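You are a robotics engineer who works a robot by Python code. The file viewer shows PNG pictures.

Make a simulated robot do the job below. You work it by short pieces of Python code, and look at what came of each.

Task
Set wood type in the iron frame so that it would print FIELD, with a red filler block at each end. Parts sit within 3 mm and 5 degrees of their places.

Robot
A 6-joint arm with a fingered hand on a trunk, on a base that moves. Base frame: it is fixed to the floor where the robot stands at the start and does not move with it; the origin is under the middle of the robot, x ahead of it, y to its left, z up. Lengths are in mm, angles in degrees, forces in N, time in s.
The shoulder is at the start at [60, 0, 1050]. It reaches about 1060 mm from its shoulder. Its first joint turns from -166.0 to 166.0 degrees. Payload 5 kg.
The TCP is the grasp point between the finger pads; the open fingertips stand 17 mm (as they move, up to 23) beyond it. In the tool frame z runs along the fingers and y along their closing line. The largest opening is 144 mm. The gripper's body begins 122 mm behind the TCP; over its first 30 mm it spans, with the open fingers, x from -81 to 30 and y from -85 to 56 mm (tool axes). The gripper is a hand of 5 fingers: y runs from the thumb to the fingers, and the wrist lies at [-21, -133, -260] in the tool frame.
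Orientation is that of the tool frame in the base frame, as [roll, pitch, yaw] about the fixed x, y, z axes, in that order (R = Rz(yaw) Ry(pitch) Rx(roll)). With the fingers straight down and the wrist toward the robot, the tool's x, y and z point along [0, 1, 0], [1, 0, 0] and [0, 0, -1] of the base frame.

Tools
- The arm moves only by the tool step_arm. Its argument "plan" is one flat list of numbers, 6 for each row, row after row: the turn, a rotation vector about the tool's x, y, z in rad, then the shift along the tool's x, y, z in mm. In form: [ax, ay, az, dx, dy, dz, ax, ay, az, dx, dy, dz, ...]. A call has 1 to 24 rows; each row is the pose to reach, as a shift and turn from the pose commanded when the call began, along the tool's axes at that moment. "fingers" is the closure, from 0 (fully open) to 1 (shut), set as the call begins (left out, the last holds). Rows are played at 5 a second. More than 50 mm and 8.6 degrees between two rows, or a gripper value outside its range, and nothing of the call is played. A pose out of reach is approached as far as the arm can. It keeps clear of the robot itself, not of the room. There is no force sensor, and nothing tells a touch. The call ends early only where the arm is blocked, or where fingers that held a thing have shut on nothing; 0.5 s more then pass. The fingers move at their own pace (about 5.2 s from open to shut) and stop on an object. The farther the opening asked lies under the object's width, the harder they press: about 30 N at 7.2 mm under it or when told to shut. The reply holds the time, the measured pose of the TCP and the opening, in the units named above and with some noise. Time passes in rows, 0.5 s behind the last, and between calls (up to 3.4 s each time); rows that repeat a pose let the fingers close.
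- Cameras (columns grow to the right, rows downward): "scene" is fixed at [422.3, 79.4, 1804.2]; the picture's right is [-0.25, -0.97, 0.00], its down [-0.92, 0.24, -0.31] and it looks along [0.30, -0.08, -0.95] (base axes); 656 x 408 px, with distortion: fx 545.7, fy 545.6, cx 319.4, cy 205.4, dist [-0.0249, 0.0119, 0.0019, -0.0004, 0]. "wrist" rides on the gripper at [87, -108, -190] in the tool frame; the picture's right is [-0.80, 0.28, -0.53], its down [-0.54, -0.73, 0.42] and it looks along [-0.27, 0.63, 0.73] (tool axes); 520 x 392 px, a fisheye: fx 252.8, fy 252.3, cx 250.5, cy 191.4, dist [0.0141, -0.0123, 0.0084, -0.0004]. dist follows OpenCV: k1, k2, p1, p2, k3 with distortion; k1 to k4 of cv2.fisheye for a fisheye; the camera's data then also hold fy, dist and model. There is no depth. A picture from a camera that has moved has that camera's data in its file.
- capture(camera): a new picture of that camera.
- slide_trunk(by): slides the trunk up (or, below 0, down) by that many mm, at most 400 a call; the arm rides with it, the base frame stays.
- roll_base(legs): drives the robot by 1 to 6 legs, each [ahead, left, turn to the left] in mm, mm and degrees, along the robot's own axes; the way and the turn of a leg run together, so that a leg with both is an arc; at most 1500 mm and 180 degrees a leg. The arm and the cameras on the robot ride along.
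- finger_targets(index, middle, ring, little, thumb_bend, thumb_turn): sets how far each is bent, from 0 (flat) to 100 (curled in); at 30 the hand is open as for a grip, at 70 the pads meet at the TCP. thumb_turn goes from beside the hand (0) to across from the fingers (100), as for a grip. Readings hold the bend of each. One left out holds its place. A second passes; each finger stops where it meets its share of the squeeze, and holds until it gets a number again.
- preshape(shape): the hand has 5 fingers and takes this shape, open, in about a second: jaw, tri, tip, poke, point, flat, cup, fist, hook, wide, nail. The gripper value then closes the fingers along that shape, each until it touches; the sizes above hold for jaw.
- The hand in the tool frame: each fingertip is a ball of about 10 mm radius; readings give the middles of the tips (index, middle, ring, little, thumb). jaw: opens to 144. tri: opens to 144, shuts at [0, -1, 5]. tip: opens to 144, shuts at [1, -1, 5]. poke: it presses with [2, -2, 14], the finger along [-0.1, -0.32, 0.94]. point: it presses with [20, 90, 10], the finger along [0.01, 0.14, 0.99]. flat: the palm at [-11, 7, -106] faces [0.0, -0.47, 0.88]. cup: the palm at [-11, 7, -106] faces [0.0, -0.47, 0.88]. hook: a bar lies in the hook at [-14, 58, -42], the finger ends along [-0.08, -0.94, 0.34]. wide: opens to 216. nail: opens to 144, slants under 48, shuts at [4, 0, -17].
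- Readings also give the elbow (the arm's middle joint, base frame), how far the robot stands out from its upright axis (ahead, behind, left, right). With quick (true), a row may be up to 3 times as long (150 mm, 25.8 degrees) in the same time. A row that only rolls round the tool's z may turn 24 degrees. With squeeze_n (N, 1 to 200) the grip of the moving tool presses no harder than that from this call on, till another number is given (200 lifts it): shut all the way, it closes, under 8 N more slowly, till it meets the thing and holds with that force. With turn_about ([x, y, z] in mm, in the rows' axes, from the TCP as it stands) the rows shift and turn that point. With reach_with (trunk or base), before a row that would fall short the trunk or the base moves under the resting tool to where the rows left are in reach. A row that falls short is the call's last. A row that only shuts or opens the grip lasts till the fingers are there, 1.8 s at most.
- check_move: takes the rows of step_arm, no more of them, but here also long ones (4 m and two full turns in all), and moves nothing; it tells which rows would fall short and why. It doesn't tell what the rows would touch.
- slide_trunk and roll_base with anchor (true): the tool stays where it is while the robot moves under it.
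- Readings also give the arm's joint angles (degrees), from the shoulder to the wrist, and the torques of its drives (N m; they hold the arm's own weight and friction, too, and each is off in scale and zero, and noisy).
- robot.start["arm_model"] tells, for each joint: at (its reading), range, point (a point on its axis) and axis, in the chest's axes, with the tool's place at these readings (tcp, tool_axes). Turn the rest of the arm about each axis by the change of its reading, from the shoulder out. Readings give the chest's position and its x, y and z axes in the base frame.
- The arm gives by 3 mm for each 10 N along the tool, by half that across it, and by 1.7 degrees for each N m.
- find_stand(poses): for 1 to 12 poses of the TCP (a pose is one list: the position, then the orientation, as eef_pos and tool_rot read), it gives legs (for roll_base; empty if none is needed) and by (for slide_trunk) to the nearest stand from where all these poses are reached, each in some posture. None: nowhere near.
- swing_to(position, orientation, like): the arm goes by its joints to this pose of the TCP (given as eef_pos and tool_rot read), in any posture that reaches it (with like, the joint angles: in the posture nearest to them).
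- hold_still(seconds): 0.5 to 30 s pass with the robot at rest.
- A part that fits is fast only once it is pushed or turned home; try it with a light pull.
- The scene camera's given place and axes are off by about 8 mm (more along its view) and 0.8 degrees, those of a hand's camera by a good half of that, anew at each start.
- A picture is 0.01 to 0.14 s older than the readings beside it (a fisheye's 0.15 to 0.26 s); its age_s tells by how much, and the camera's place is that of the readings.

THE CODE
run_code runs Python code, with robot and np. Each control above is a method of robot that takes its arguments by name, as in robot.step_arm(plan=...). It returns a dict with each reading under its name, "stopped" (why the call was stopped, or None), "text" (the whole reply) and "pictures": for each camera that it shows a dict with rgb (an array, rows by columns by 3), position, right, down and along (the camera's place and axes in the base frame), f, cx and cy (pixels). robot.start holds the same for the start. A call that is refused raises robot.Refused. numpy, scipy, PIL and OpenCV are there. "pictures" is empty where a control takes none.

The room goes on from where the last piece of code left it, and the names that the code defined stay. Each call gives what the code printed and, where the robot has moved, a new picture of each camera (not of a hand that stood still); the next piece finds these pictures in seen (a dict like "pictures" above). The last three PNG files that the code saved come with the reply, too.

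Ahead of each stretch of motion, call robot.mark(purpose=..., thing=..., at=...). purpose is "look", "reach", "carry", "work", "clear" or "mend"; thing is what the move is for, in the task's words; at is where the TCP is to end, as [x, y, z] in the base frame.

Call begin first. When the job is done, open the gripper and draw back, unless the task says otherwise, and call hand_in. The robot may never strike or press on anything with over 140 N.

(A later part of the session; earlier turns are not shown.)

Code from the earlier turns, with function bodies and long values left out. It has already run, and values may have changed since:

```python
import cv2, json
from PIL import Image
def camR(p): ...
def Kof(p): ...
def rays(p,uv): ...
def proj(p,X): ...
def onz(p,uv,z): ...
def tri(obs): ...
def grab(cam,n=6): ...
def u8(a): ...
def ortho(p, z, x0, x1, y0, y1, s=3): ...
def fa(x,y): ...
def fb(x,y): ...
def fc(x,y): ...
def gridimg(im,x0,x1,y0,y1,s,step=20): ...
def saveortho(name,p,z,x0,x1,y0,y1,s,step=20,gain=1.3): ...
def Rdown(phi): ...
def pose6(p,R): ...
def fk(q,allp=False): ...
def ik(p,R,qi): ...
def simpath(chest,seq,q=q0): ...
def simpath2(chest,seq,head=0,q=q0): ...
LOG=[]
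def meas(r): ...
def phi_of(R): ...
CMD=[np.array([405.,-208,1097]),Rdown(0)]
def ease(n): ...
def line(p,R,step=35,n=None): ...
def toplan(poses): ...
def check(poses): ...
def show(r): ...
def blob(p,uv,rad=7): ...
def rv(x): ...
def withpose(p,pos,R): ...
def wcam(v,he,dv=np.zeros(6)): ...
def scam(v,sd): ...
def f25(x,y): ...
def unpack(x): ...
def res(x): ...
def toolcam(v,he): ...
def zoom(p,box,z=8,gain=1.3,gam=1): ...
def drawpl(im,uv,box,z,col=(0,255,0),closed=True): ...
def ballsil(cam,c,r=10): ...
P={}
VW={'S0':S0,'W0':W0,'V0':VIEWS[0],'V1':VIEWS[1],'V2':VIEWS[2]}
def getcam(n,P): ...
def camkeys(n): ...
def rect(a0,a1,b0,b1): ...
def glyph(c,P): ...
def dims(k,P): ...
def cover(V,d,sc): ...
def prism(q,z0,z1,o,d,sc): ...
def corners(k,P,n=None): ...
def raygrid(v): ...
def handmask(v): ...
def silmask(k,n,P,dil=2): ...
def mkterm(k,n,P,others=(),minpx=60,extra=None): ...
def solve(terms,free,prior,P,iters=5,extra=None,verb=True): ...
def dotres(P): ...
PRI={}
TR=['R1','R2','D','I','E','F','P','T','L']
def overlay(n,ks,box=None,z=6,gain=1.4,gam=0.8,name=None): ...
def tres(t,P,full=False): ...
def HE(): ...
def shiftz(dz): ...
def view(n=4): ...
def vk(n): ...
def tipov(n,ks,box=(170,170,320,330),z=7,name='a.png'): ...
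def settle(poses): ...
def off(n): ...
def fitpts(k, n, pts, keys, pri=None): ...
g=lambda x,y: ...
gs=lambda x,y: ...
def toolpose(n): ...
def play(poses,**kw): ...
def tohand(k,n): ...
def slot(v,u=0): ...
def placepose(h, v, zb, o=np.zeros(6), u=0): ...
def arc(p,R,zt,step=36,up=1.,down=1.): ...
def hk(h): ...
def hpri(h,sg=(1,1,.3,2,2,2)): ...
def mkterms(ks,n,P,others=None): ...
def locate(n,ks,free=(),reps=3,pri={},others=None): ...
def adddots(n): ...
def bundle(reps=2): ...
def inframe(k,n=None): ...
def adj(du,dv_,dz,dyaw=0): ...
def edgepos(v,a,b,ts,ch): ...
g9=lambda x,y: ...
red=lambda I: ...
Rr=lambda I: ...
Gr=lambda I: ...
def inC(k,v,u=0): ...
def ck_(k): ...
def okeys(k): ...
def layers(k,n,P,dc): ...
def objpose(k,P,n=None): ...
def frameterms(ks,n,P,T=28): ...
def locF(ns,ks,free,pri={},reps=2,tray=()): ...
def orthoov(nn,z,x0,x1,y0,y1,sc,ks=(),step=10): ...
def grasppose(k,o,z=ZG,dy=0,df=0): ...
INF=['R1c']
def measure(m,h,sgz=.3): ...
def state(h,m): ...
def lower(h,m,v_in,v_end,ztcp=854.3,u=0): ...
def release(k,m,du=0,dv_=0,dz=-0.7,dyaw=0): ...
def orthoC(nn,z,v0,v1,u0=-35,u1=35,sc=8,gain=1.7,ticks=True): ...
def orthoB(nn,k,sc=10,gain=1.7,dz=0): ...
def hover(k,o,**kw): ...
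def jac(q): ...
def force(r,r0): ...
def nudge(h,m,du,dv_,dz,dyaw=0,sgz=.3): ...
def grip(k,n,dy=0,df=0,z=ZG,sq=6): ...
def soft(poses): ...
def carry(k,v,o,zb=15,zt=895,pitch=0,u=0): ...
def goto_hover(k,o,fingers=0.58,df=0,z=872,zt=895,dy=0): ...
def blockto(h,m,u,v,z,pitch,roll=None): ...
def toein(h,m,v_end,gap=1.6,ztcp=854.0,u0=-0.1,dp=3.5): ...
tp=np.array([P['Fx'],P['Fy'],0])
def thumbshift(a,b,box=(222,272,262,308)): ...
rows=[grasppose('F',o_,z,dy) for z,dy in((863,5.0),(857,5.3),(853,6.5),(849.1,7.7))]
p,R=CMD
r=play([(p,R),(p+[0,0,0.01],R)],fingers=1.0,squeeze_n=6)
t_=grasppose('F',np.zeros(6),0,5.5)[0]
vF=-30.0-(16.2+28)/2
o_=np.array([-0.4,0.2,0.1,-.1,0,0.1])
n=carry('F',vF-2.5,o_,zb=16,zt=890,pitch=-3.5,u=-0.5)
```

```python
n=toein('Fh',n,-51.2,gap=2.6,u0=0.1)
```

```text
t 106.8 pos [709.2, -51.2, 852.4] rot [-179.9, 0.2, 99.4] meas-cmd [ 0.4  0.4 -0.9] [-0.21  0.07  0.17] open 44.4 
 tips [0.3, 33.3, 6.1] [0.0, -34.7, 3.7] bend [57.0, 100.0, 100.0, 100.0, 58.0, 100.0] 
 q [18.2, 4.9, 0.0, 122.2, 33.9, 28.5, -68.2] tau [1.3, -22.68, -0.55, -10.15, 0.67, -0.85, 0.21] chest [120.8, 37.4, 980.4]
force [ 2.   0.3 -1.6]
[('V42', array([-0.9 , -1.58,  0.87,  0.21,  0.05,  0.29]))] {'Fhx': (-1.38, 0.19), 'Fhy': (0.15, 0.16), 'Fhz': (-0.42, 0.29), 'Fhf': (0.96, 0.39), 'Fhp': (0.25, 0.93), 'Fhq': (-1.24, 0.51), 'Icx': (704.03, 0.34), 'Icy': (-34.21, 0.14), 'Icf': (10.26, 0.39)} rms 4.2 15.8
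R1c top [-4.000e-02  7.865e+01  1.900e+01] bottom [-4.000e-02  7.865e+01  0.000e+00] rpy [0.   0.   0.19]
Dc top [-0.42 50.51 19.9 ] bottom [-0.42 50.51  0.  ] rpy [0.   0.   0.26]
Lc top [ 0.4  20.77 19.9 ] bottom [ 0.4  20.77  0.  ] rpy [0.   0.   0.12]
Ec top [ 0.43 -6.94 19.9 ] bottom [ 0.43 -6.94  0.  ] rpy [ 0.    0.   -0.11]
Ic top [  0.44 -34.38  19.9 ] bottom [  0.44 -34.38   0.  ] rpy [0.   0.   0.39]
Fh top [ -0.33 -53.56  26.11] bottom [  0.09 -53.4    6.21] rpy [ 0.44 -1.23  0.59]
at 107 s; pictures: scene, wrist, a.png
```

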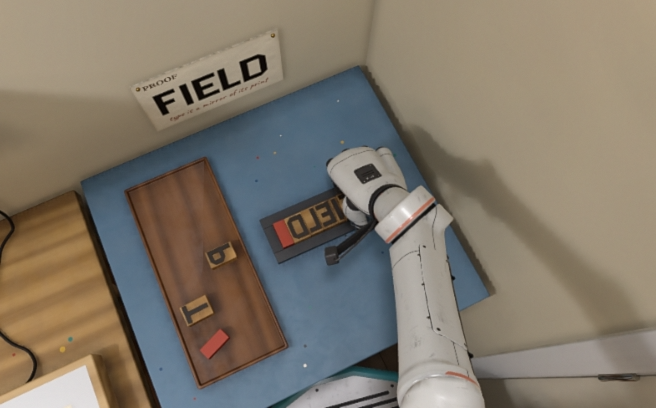

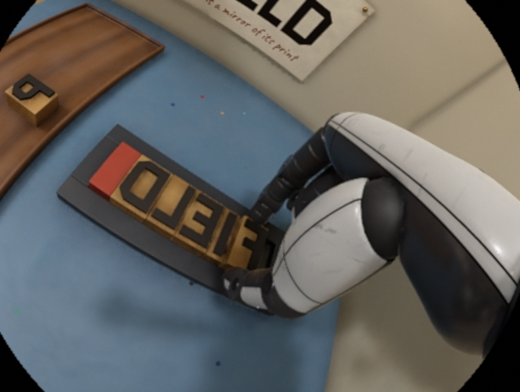

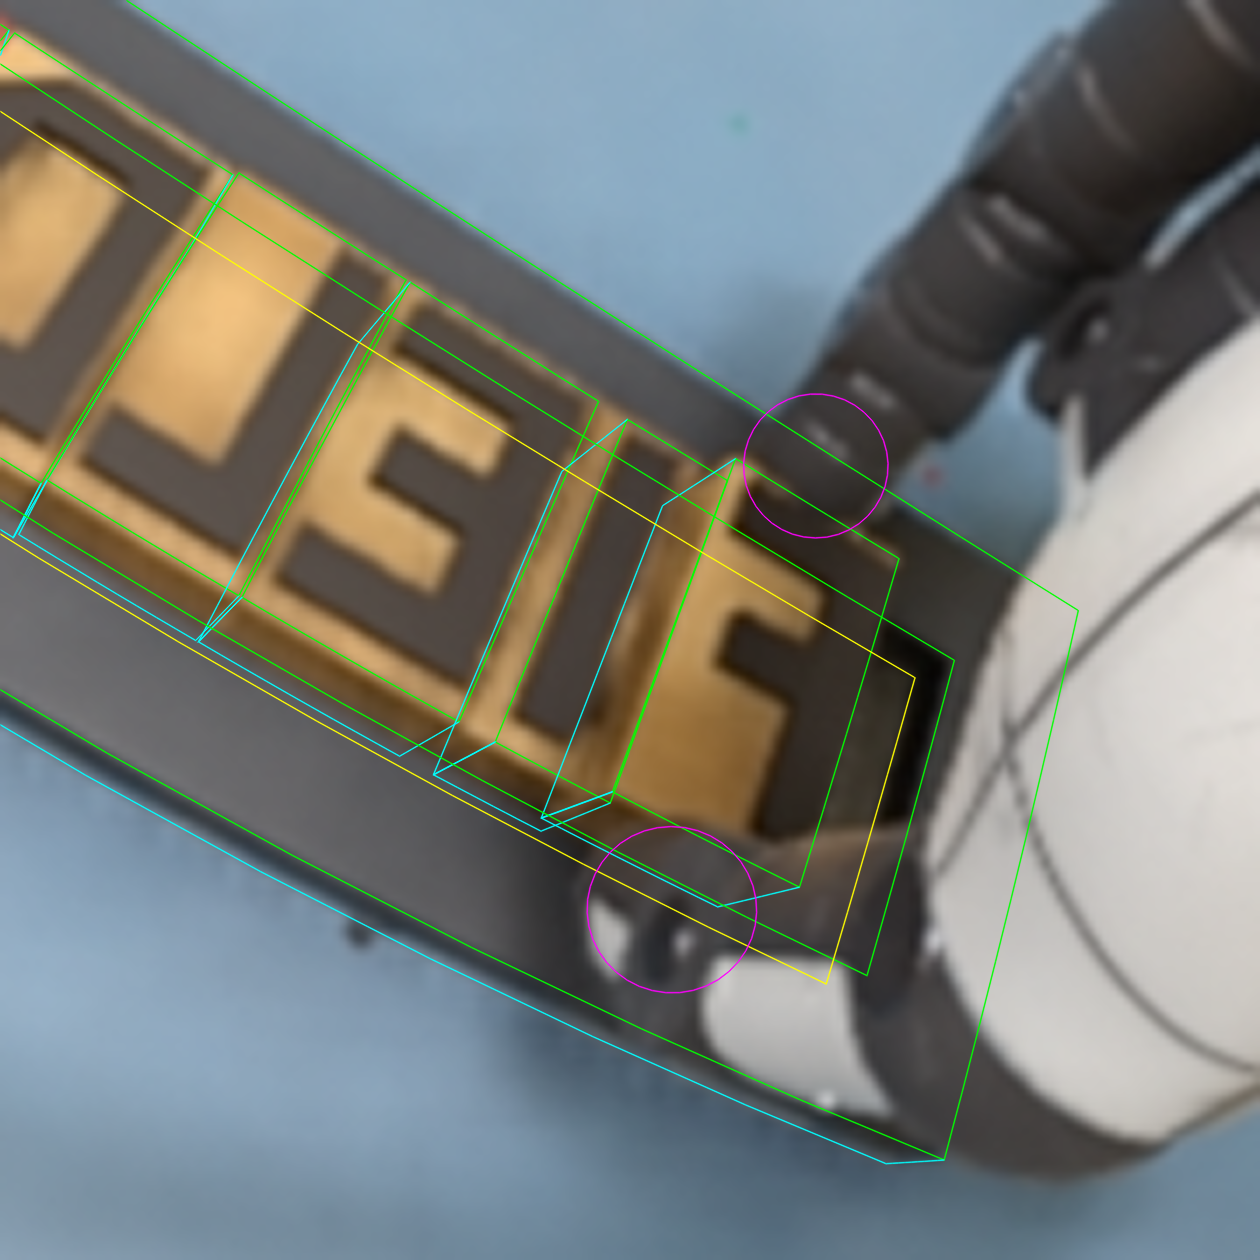

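```python
inC('I',-30.15,0.3);measure(n,'Fh')
Image.fromarray(orthoC(n,P['Cz'],-100,0,-35,45,sc=11,gain=2.4)).save('b.png')
```

```text
[('V42', array([-0.86, -1.58,  0.81,  0.22,  0.03,  0.3 ]))] {'Fhx': (-1.4, 0.19), 'Fhy': (0.22, 0.14), 'Fhz': (-0.41, 0.29), 'Fhf': (0.69, 0.26), 'Fhp': (-1.12, 0.71), 'Fhq': (-0.99, 0.46), 'Icx': (703.07, 0.13), 'Icy': (-30.35, 0.1), 'Icf': (10.3, 0.26)} rms 3.7 7.5
R1c top [-4.000e-02  7.865e+01  1.900e+01] bottom [-4.000e-02  7.865e+01  0.000e+00] rpy [0.   0.   0.19]
Dc top [-0.42 50.51 19.9 ] bottom [-0.42 50.51  0.  ] rpy [0.   0.   0.26]
Lc top [ 0.4  20.77 19.9 ] bottom [ 0.4  20.77  0.  ] rpy [0.   0.   0.12]
Ec top [ 0.43 -6.94 19.9 ] bottom [ 0.43 -6.94  0.  ] rpy [ 0.    0.   -0.11]
Ic top [  0.16 -30.41  19.9 ] bottom [  0.16 -30.41   0.  ] rpy [0.   0.   0.43]
Fh top [ -0.31 -53.48  26.06] bottom [ 3.000e-02 -5.379e+01  6.170e+00] rpy [-0.91 -0.99  0.35]
at 107 s; pictures: a.png, b.png
```

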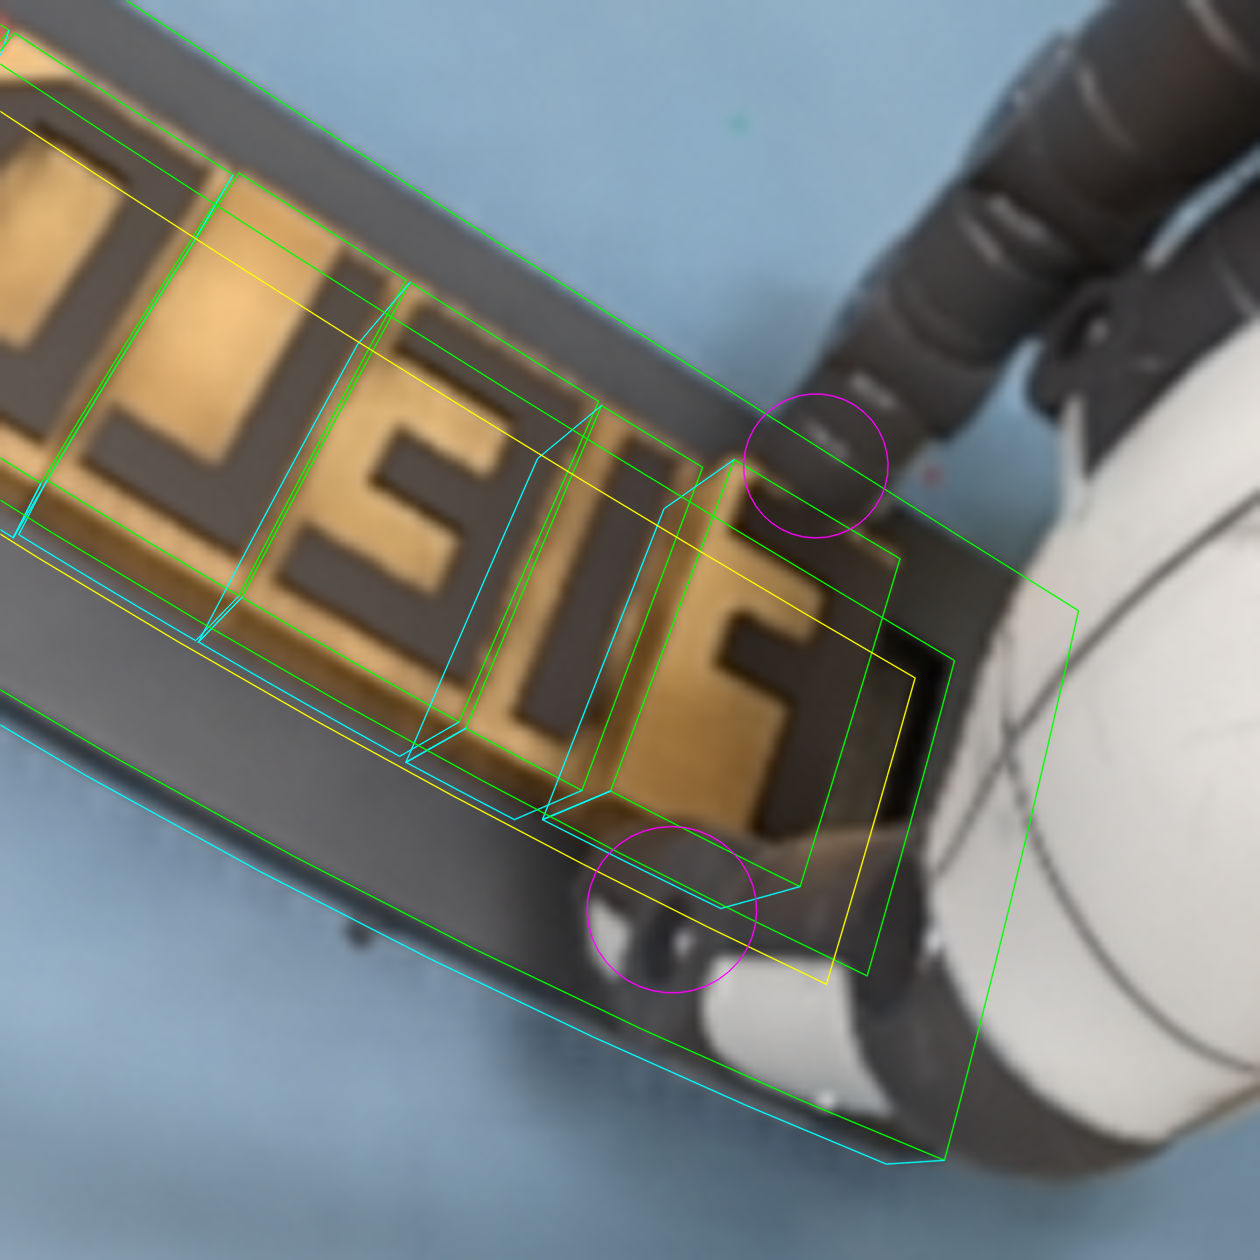

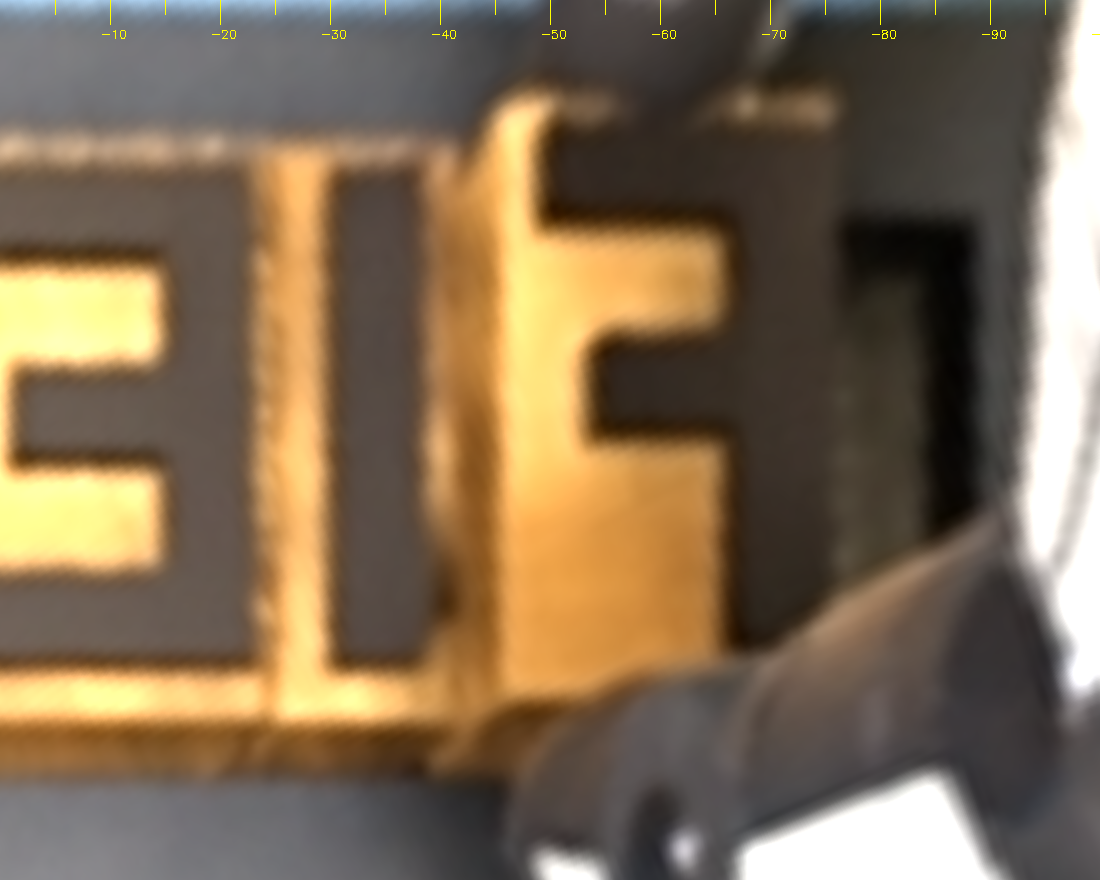

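```python
rfree=LOG[-1][0]
robot.mark(purpose='work',thing='wood type F',at=list(adj(0,3,0)[0]))
m=n;p1,R=adj(0.1,1.6,-0.2);p,R=adj(0.1,3.0,-0.2)
r=play(settle([(p1,R),(p,R)]));show(r);n=view(8);print('force',force(r,rfree))
for i,q in enumerate(vk(n)): P[q]=off(m)[i];PRI[q]=(P[q],PRI[q][1]*2)
locate(n,['C']+TR,others=TR+INF+['Fh'])
locF([n],INF+['Fh'],hk('Fh')+sum([ck_(x) for x in INF],[]),pri=hpri('Fh',(1.5,1.5,.3,3,2,2)),reps=3)
Image.fromarray(orthoC(n,P['Cz'],-100,110,-35,45,sc=7,gain=2.0)).save('b.png')
```

```text
t 107.5 pos [709.7, -47.9, 853.3] rot [-179.9, 0.3, 99.4] meas-cmd [1.3 0.7 0.2] [-0.31  0.05  0.17] open 44.1 
 tips [0.3, 33.3, 6.1] [-1.9, -33.6, 3.9] bend [57.0, 100.0, 100.0, 100.0, 58.0, 100.0] 
 q [17.8, 4.6, 0.0, 122.5, 33.8, 28.1, -67.7] tau [-0.63, -22.07, -0.78, -9.83, 0.98, 0.32, 0.24] chest [120.8, 37.1, 980.4]
force [ 0.1 -3.4 -0.3]
V43 [-0.11 -1.64  0.45 -0.36 -0.21  0.19] {} {'C': 2.0, 'P': 8.8}
[('V43', array([ 0.19, -1.69,  0.17, -0.25,  0.05,  0.27]))] {'Fhx': (-1.42, 0.19), 'Fhy': (-0.62, 0.15), 'Fhz': (-0.41, 0.29), 'Fhf': (1.56, 0.35), 'Fhp': (-1.68, 0.86), 'Fhq': (-0.91, 0.54), 'R1cx': (684.23, 0.08), 'R1cy': (77.07, 0.09), 'R1cf': (9.93, 0.13), 'Dcx': (688.72, 0.09), 'Dcy': (49.35, 0.13), 'Dcf': (10.47, 0.18), 'Lcx': (694.45, 0.1), 'Lcy': (20.16, 0.16), 'Lcf': (9.9, 0.18), 'Ecx': (699.38, 0.11), 'Ecy': (-7.05, 0.17), 'Ecf': (10.18, 0.2), 'Icx': (703.27, 0.16), 'Icy': (-29.8, 0.2), 'Icf': (10.28, 0.33)} rms 3.5 6.6
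R1c top [1.000e-02 7.865e+01 1.900e+01] bottom [1.000e-02 7.865e+01 0.000e+00] rpy [0.   0.   0.06]
Dc top [-0.31 50.57 19.9 ] bottom [-0.31 50.57  0.  ] rpy [0.  0.  0.6]
Lc top [ 0.33 20.83 19.9 ] bottom [ 0.33 20.83  0.  ] rpy [0.   0.   0.03]
Ec top [ 0.52 -6.83 19.9 ] bottom [ 0.52 -6.83  0.  ] rpy [0.   0.   0.31]
Ic top [  0.45 -29.91  19.9 ] bottom [  0.45 -29.91   0.  ] rpy [0.   0.   0.41]
Fh top [  0.78 -51.62  25.22] bottom [  1.06 -52.28   5.33] rpy [-1.94 -0.76  1.21]
at 108 s; pictures: scene, wrist, b.png
```

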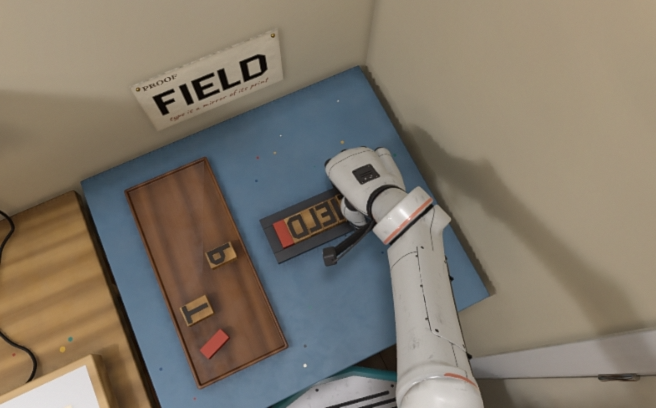

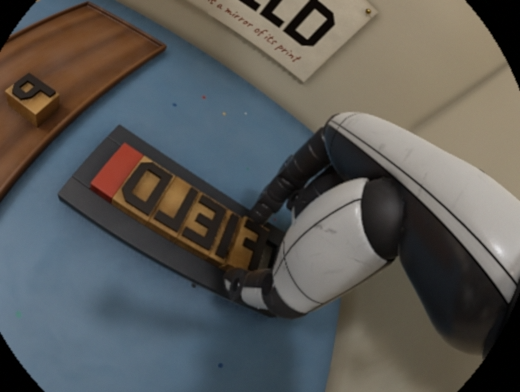

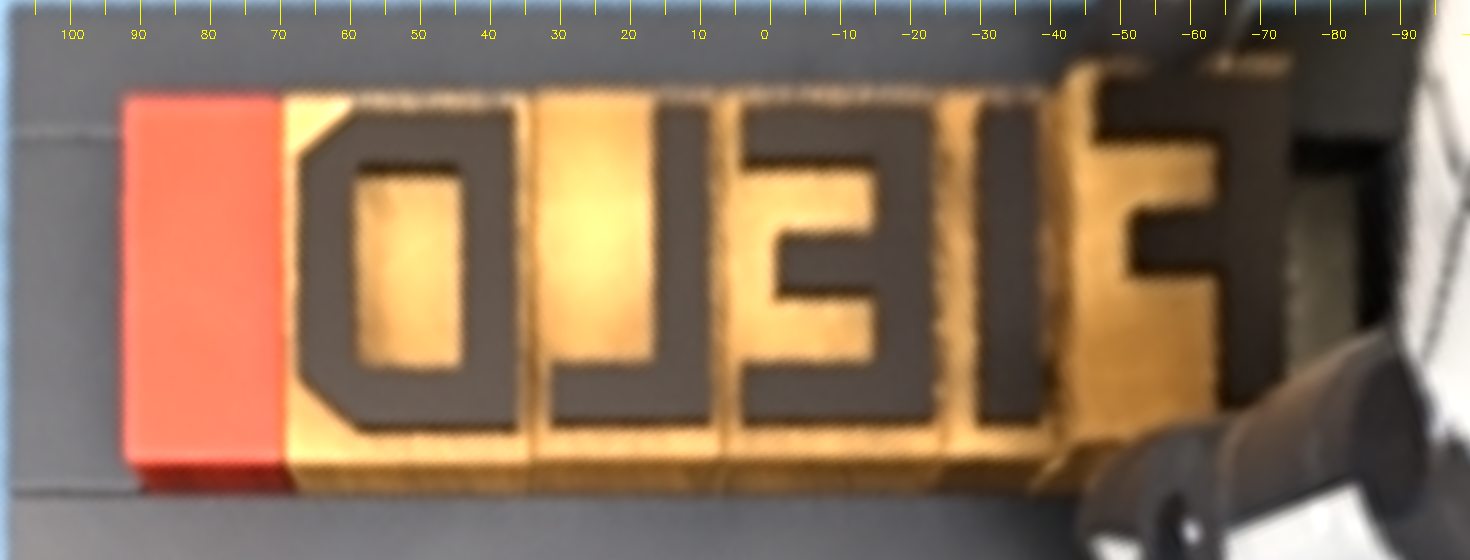

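```python
n=release('F',n,du=-0.5,dv_=-1.0,dz=-0.3,dyaw=-0.4)
Image.fromarray(orthoC(n,P['Cb']+19.7,-100,100,sc=7)).save('b.png')
```

```text
t 108.4 pos [710.4, -47.9, 852.4] rot [179.9, -0.2, 98.8] meas-cmd [ 2.3  1.8 -0.4] [ 0.21 -0.07 -0.03] open 51.7 
 tips [-1.2, 36.6, 6.1] [-2.5, -38.2, 3.9] bend [55.0, 100.0, 100.0, 100.0, 56.0, 100.0] 
 q [17.9, 4.6, 0.0, 122.7, 34.6, 28.0, -67.9] tau [1.68, -22.16, -0.31, -10.1, 0.64, -0.84, 0.18] chest [120.8, 37.4, 980.4]
[('V44', array([-0.22,  1.16,  0.86,  0.02,  0.01,  0.15]))] {'R1cx': (684.25, 0.08), 'R1cy': (77.05, 0.09), 'R1cf': (9.97, 0.13), 'Dcx': (688.73, 0.09), 'Dcy': (49.27, 0.13), 'Dcf': (10.14, 0.17), 'Lcx': (694.44, 0.09), 'Lcy': (20.37, 0.16), 'Lcf': (9.82, 0.2), 'Ecx': (699.28, 0.11), 'Ecy': (-6.8, 0.18), 'Ecf': (9.13, 0.29), 'Icx': (702.95, 0.18), 'Icy': (-28.35, 0.2), 'Icf': (10.23, 0.42), 'Fcx': (706.61, 0.15), 'Fcy': (-52.05, 0.21), 'Fcf': (11.11, 0.41)} rms 3.9 7.7
R1c top [3.000e-02 7.863e+01 1.900e+01] bottom [3.000e-02 7.863e+01 0.000e+00] rpy [0.  0.  0.1]
Dc top [-0.32 50.49 19.9 ] bottom [-0.32 50.49  0.  ] rpy [0.   0.   0.27]
Lc top [ 0.36 21.04 19.9 ] bottom [ 0.36 21.04  0.  ] rpy [ 0.    0.   -0.05]
Ec top [ 0.46 -6.56 19.9 ] bottom [ 0.46 -6.56  0.  ] rpy [ 0.    0.   -0.74]
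Ic top [  0.38 -28.42  19.9 ] bottom [  0.38 -28.42   0.  ] rpy [0.   0.   0.36]
Fc top [ -0.07 -52.4   19.9 ] bottom [ -0.07 -52.4    0.  ] rpy [0.   0.   1.24]
at 108 s; pictures: scene, wrist, a.png, b.png
```

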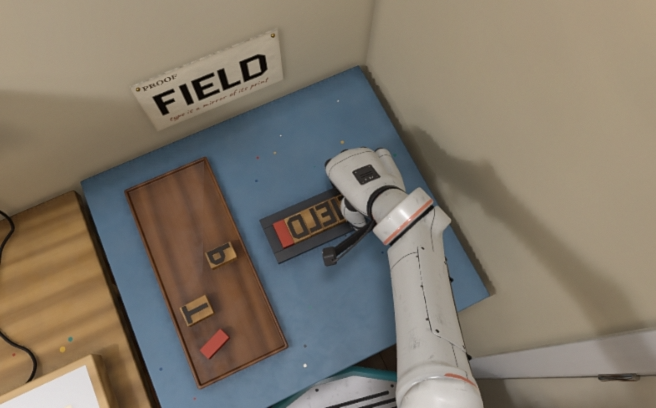

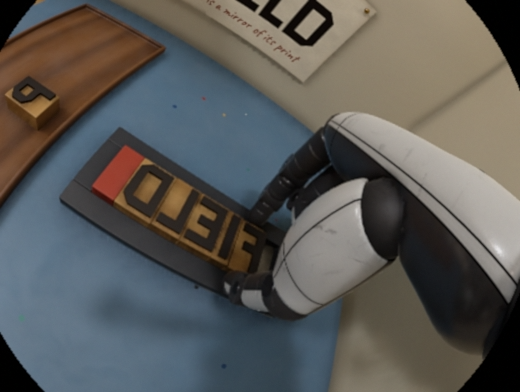

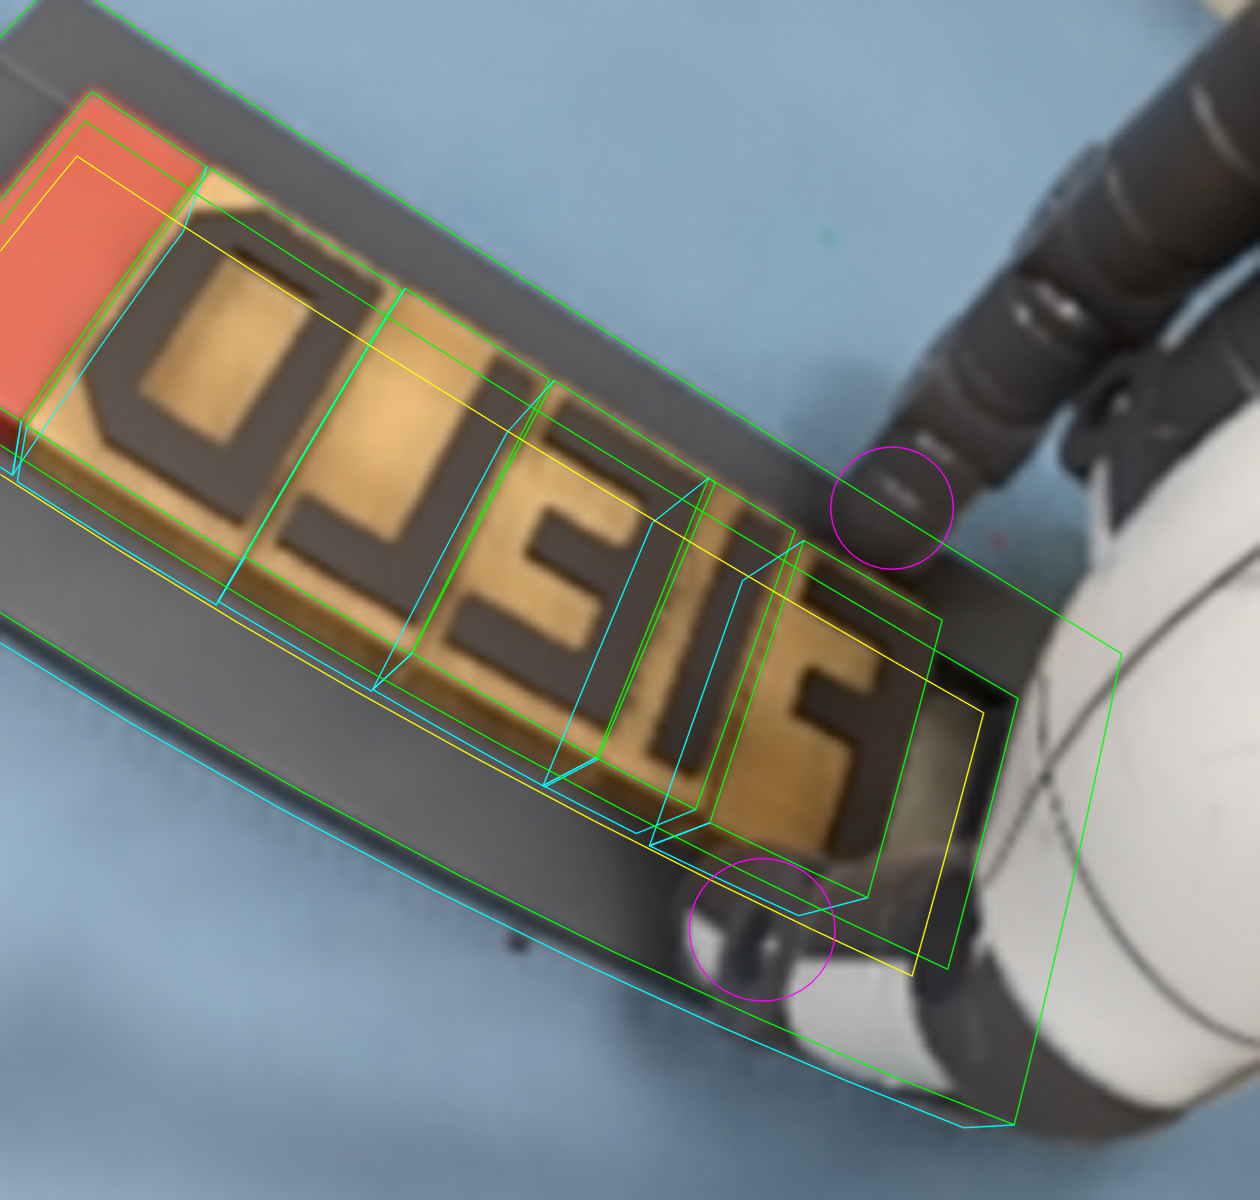

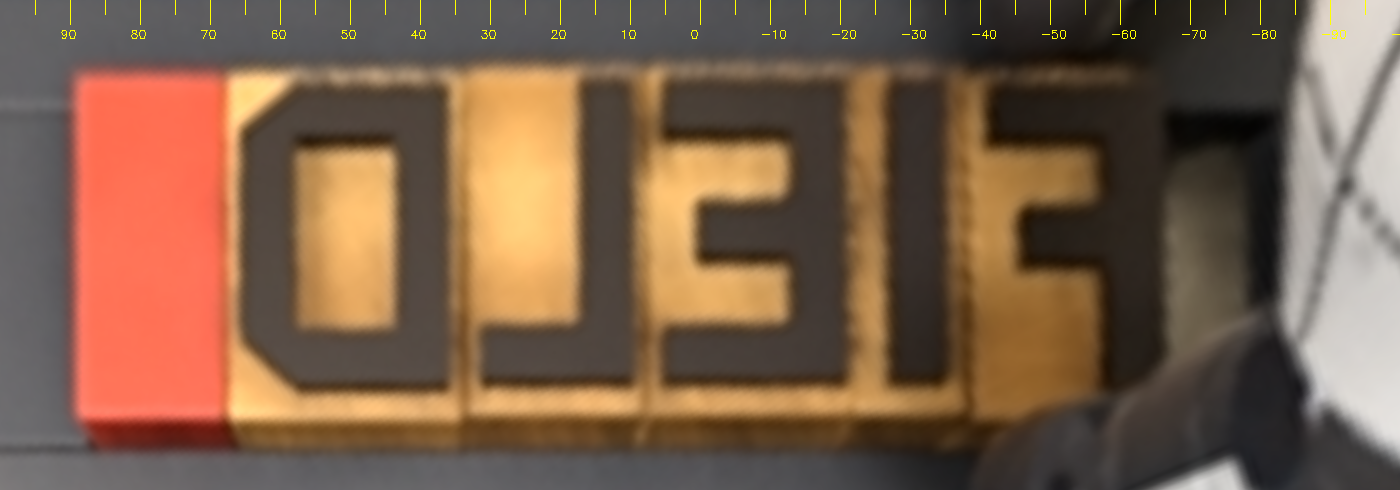

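```python
inC('I',-29.95,0.4);inC('E',-6.85,0.45);inC('L',20.8,0.35)
P['R2f']-=180
o_=np.array([1.2,1.0,0.6,-.3,-.3,-0.2])
n=hover('R2',o_,dy=1.5,zt=892,z=870)
VW['S11']=grab('scene',10)
Image.fromarray(orthoC('S11',P['Cb']+19.7,-115,115,-50,50,sc=6,gain=1.6)).save('b.png')
```

```text
t 112.3 pos [523.4, 238.3, 869.3] rot [-180.0, 0.2, 32.3] meas-cmd [ 0.   2.1 -0.1] [-0.11  0.17 -0.32] open 60.1 
 tips [0.1, 41.2, 6.0] [0.7, -41.7, 4.0] bend [52.0, 93.0, 95.0, 96.0, 53.0, 100.0] 
 q [-49.9, -0.6, 0.0, 125.7, -61.7, 85.4, 100.0] tau [1.48, -17.85, -0.86, -8.42, -1.31, 0.39, 0.07] chest [122.1, 38.3, 981.0]
V45 [ 0.45  0.83  1.29 -0.52  0.2  -0.23] {} {'R2': 4.8, 'P': 6.6, 'T': 5.8, 'C': 2.9}
V45 [ 0.62  0.46  0.27 -0.55  0.   -0.24] {'R2x': (524.26, 0.13), 'R2y': (238.64, 0.17), 'R2f': (-57.89, 0.23)} {'R2': 4.7, 'P': 6.6, 'T': 5.7, 'C': 2.9}
at 112 s; pictures: scene, wrist, a.png, b.png
```

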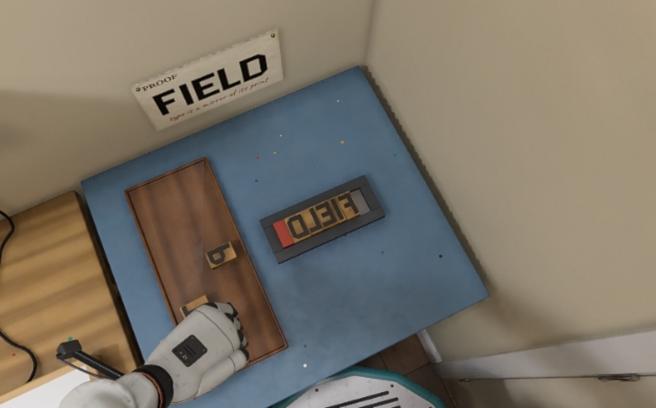

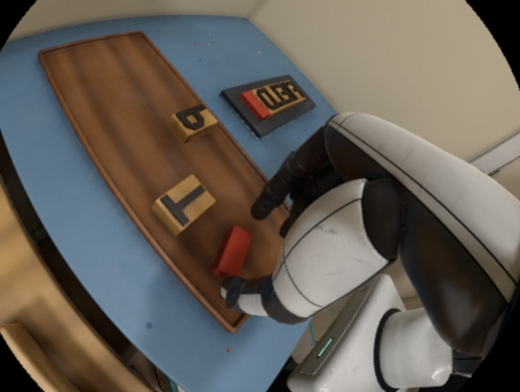

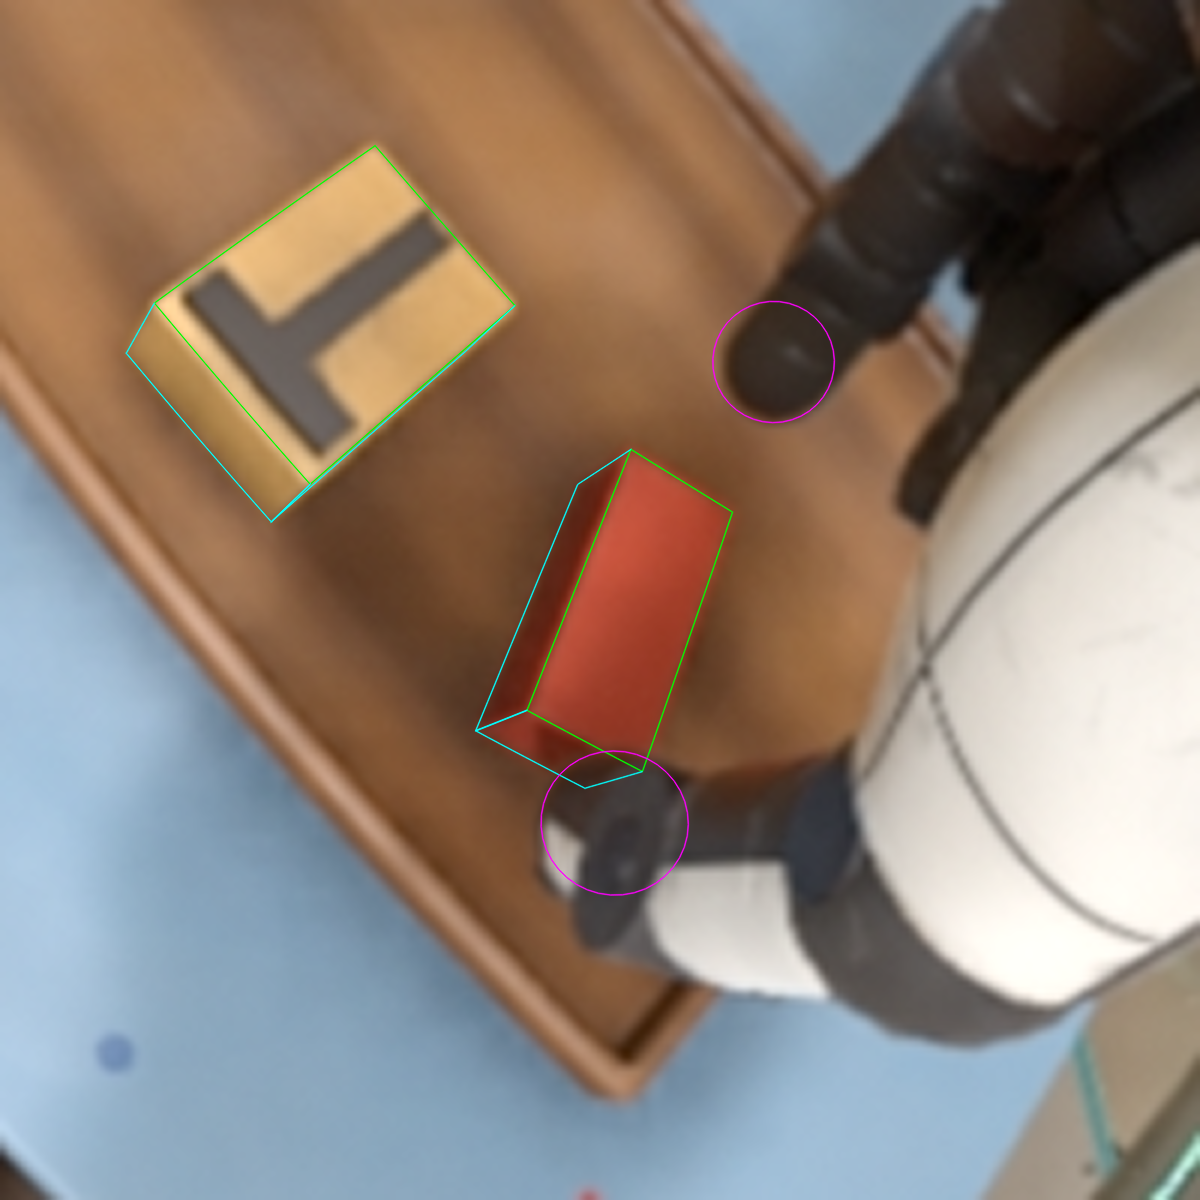

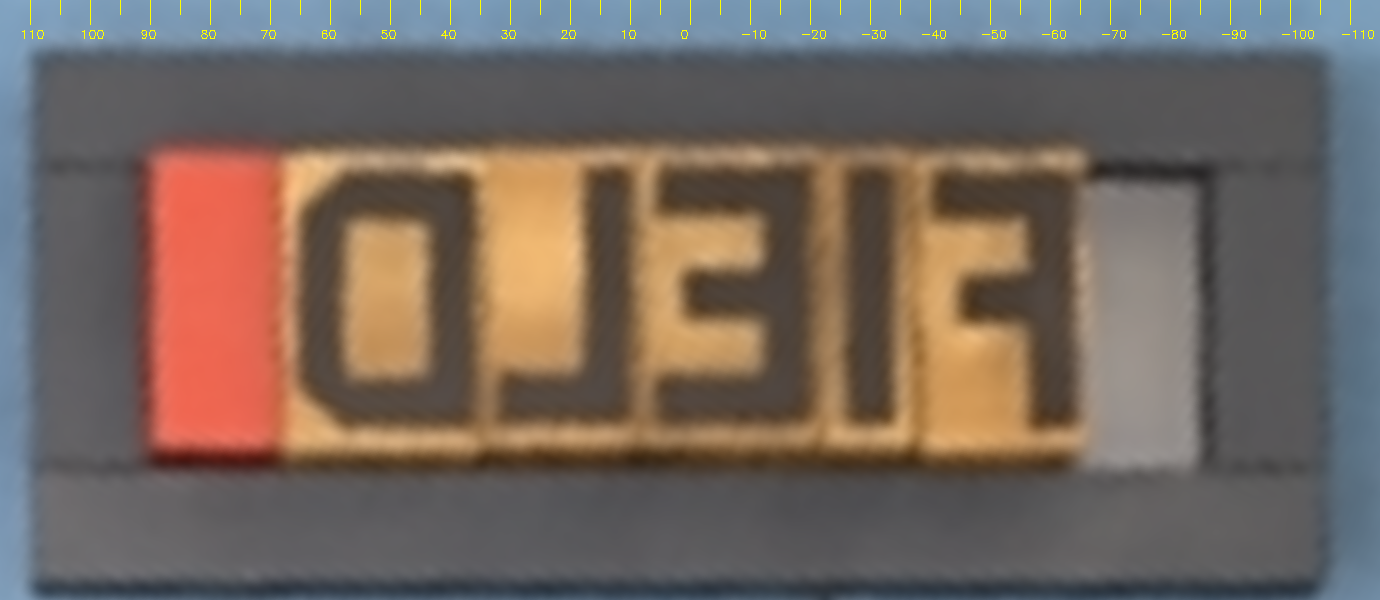

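```python
P[n+'_2']=0.5
n=grip('R2',n,dy=1.6,z=848.4)
assert 42<LOG[-1][0]['opening']<53 and abs(P['R2hf'])<4 and abs(P['R2hy'])<3
o_=np.array([-0.7,0.6,0.6,0,0.2,0.15])
n=carry('R2',-77.1-3.3,o_,zb=16,zt=892,pitch=-3.5,u=-0.5);rfree=LOG[-1][0]
locate(n,['C']+TR,others=TR+INF+['R2h'])
measure(n,'R2h')
```

```text
t 113.3 pos [524.4, 238.4, 849.2] rot [-180.0, 0.2, 32.3] meas-cmd [-0.1  1.6  1.3] [-0.11  0.17 -0.05] open 60.1 
 tips [0.1, 41.2, 6.0] [0.7, -41.7, 4.0] bend [52.0, 93.0, 95.0, 96.0, 53.0, 100.0] 
 q [-49.7, 1.5, 0.0, 126.8, -61.2, 82.1, 103.1] tau [1.05, -17.76, -0.58, -8.58, -1.36, 0.7, 0.04] chest [122.1, 38.3, 981.0]
t 114.8 pos [524.4, 238.4, 848.8] rot [-180.0, 0.2, 32.3] meas-cmd [-0.1  1.6  0.9] [-0.11  0.17 -0.05] open 45.4 
 tips [0.5, 33.7, 6.1] [-0.2, -33.9, 4.1] bend [56.0, 97.0, 99.0, 100.0, 57.0, 100.0] 
 q [-49.7, 1.6, 0.0, 126.8, -61.2, 82.0, 103.2] tau [1.26, -17.54, -0.14, -8.35, -1.36, 0.56, 0.17] chest [122.1, 38.3, 981.0]
V46 [ 1.19  0.14  0.31 -0.28  0.15  0.02] {'R2x': (525.04, 0.3), 'R2y': (237.77, 0.47), 'R2f': (-58.12, 0.39)} {'R2': 4.1, 'P': 7.5, 'T': 7.4}
R2h [-1.02, -0.11, -1.12, -0.49, 0.27, 0.16]
t 119.2 pos [712.8, -79.5, 863.4] rot [176.6, 0.2, 100.0] meas-cmd [0.1 0.5 0.3] [-0.19  0.07 -0.21] open 45.6 
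 tips [0.5, 33.7, 6.1] [0.4, -32.7, 4.1] bend [56.0, 100.0, 100.0, 100.0, 58.0, 100.0] 
 q [23.0, 4.9, 0.0, 121.9, 43.4, 31.0, -82.3] tau [1.37, -22.36, -0.94, -10.63, 0.89, -0.08, 0.13] chest [121.7, 37.5, 980.9]
V47 [-1.87 -0.63  1.47 -0.33 -0.17  0.03] {} {'C': 2.1, 'P': 8.8}
[('V47', array([-1.69, -0.67,  1.39, -0.31,  0.02,  0.06]))] {'R2hx': (-0.94, 0.38), 'R2hy': (-0.03, 0.16), 'R2hz': (-1.06, 0.28), 'R2hf': (0.84, 0.37), 'R2hp': (-1.46, 0.53), 'R2hq': (-0.53, 0.93), 'Fcx': (706.34, 0.07), 'Fcy': (-51.72, 0.07), 'Fcf': (10.96, 0.21)} rms 3.5 6.9
R1c top [3.000e-02 7.863e+01 1.900e+01] bottom [3.000e-02 7.863e+01 0.000e+00] rpy [0.  0.  0.1]
Dc top [-0.32 50.49 19.9 ] bottom [-0.32 50.49  0.  ] rpy [0.   0.   0.27]
Lc top [ 0.35 20.8  19.9 ] bottom [ 0.35 20.8   0.  ] rpy [0. 0. 0.]
Ec top [ 0.45 -6.85 19.9 ] bottom [ 0.45 -6.85  0.  ] rpy [0. 0. 0.]
Ic top [  0.4  -29.95  19.9 ] bottom [  0.4  -29.95   0.  ] rpy [0. 0. 0.]
Fc top [ -0.28 -52.02  19.9 ] bottom [ -0.28 -52.02   0.  ] rpy [0.   0.   1.09]
R2h top [ -1.54 -81.42  35.79] bottom [ -0.23 -82.    16.84] rpy [-1.84 -3.93  1.26]
at 119 s; pictures: scene, wrist, b.png, a.png
```

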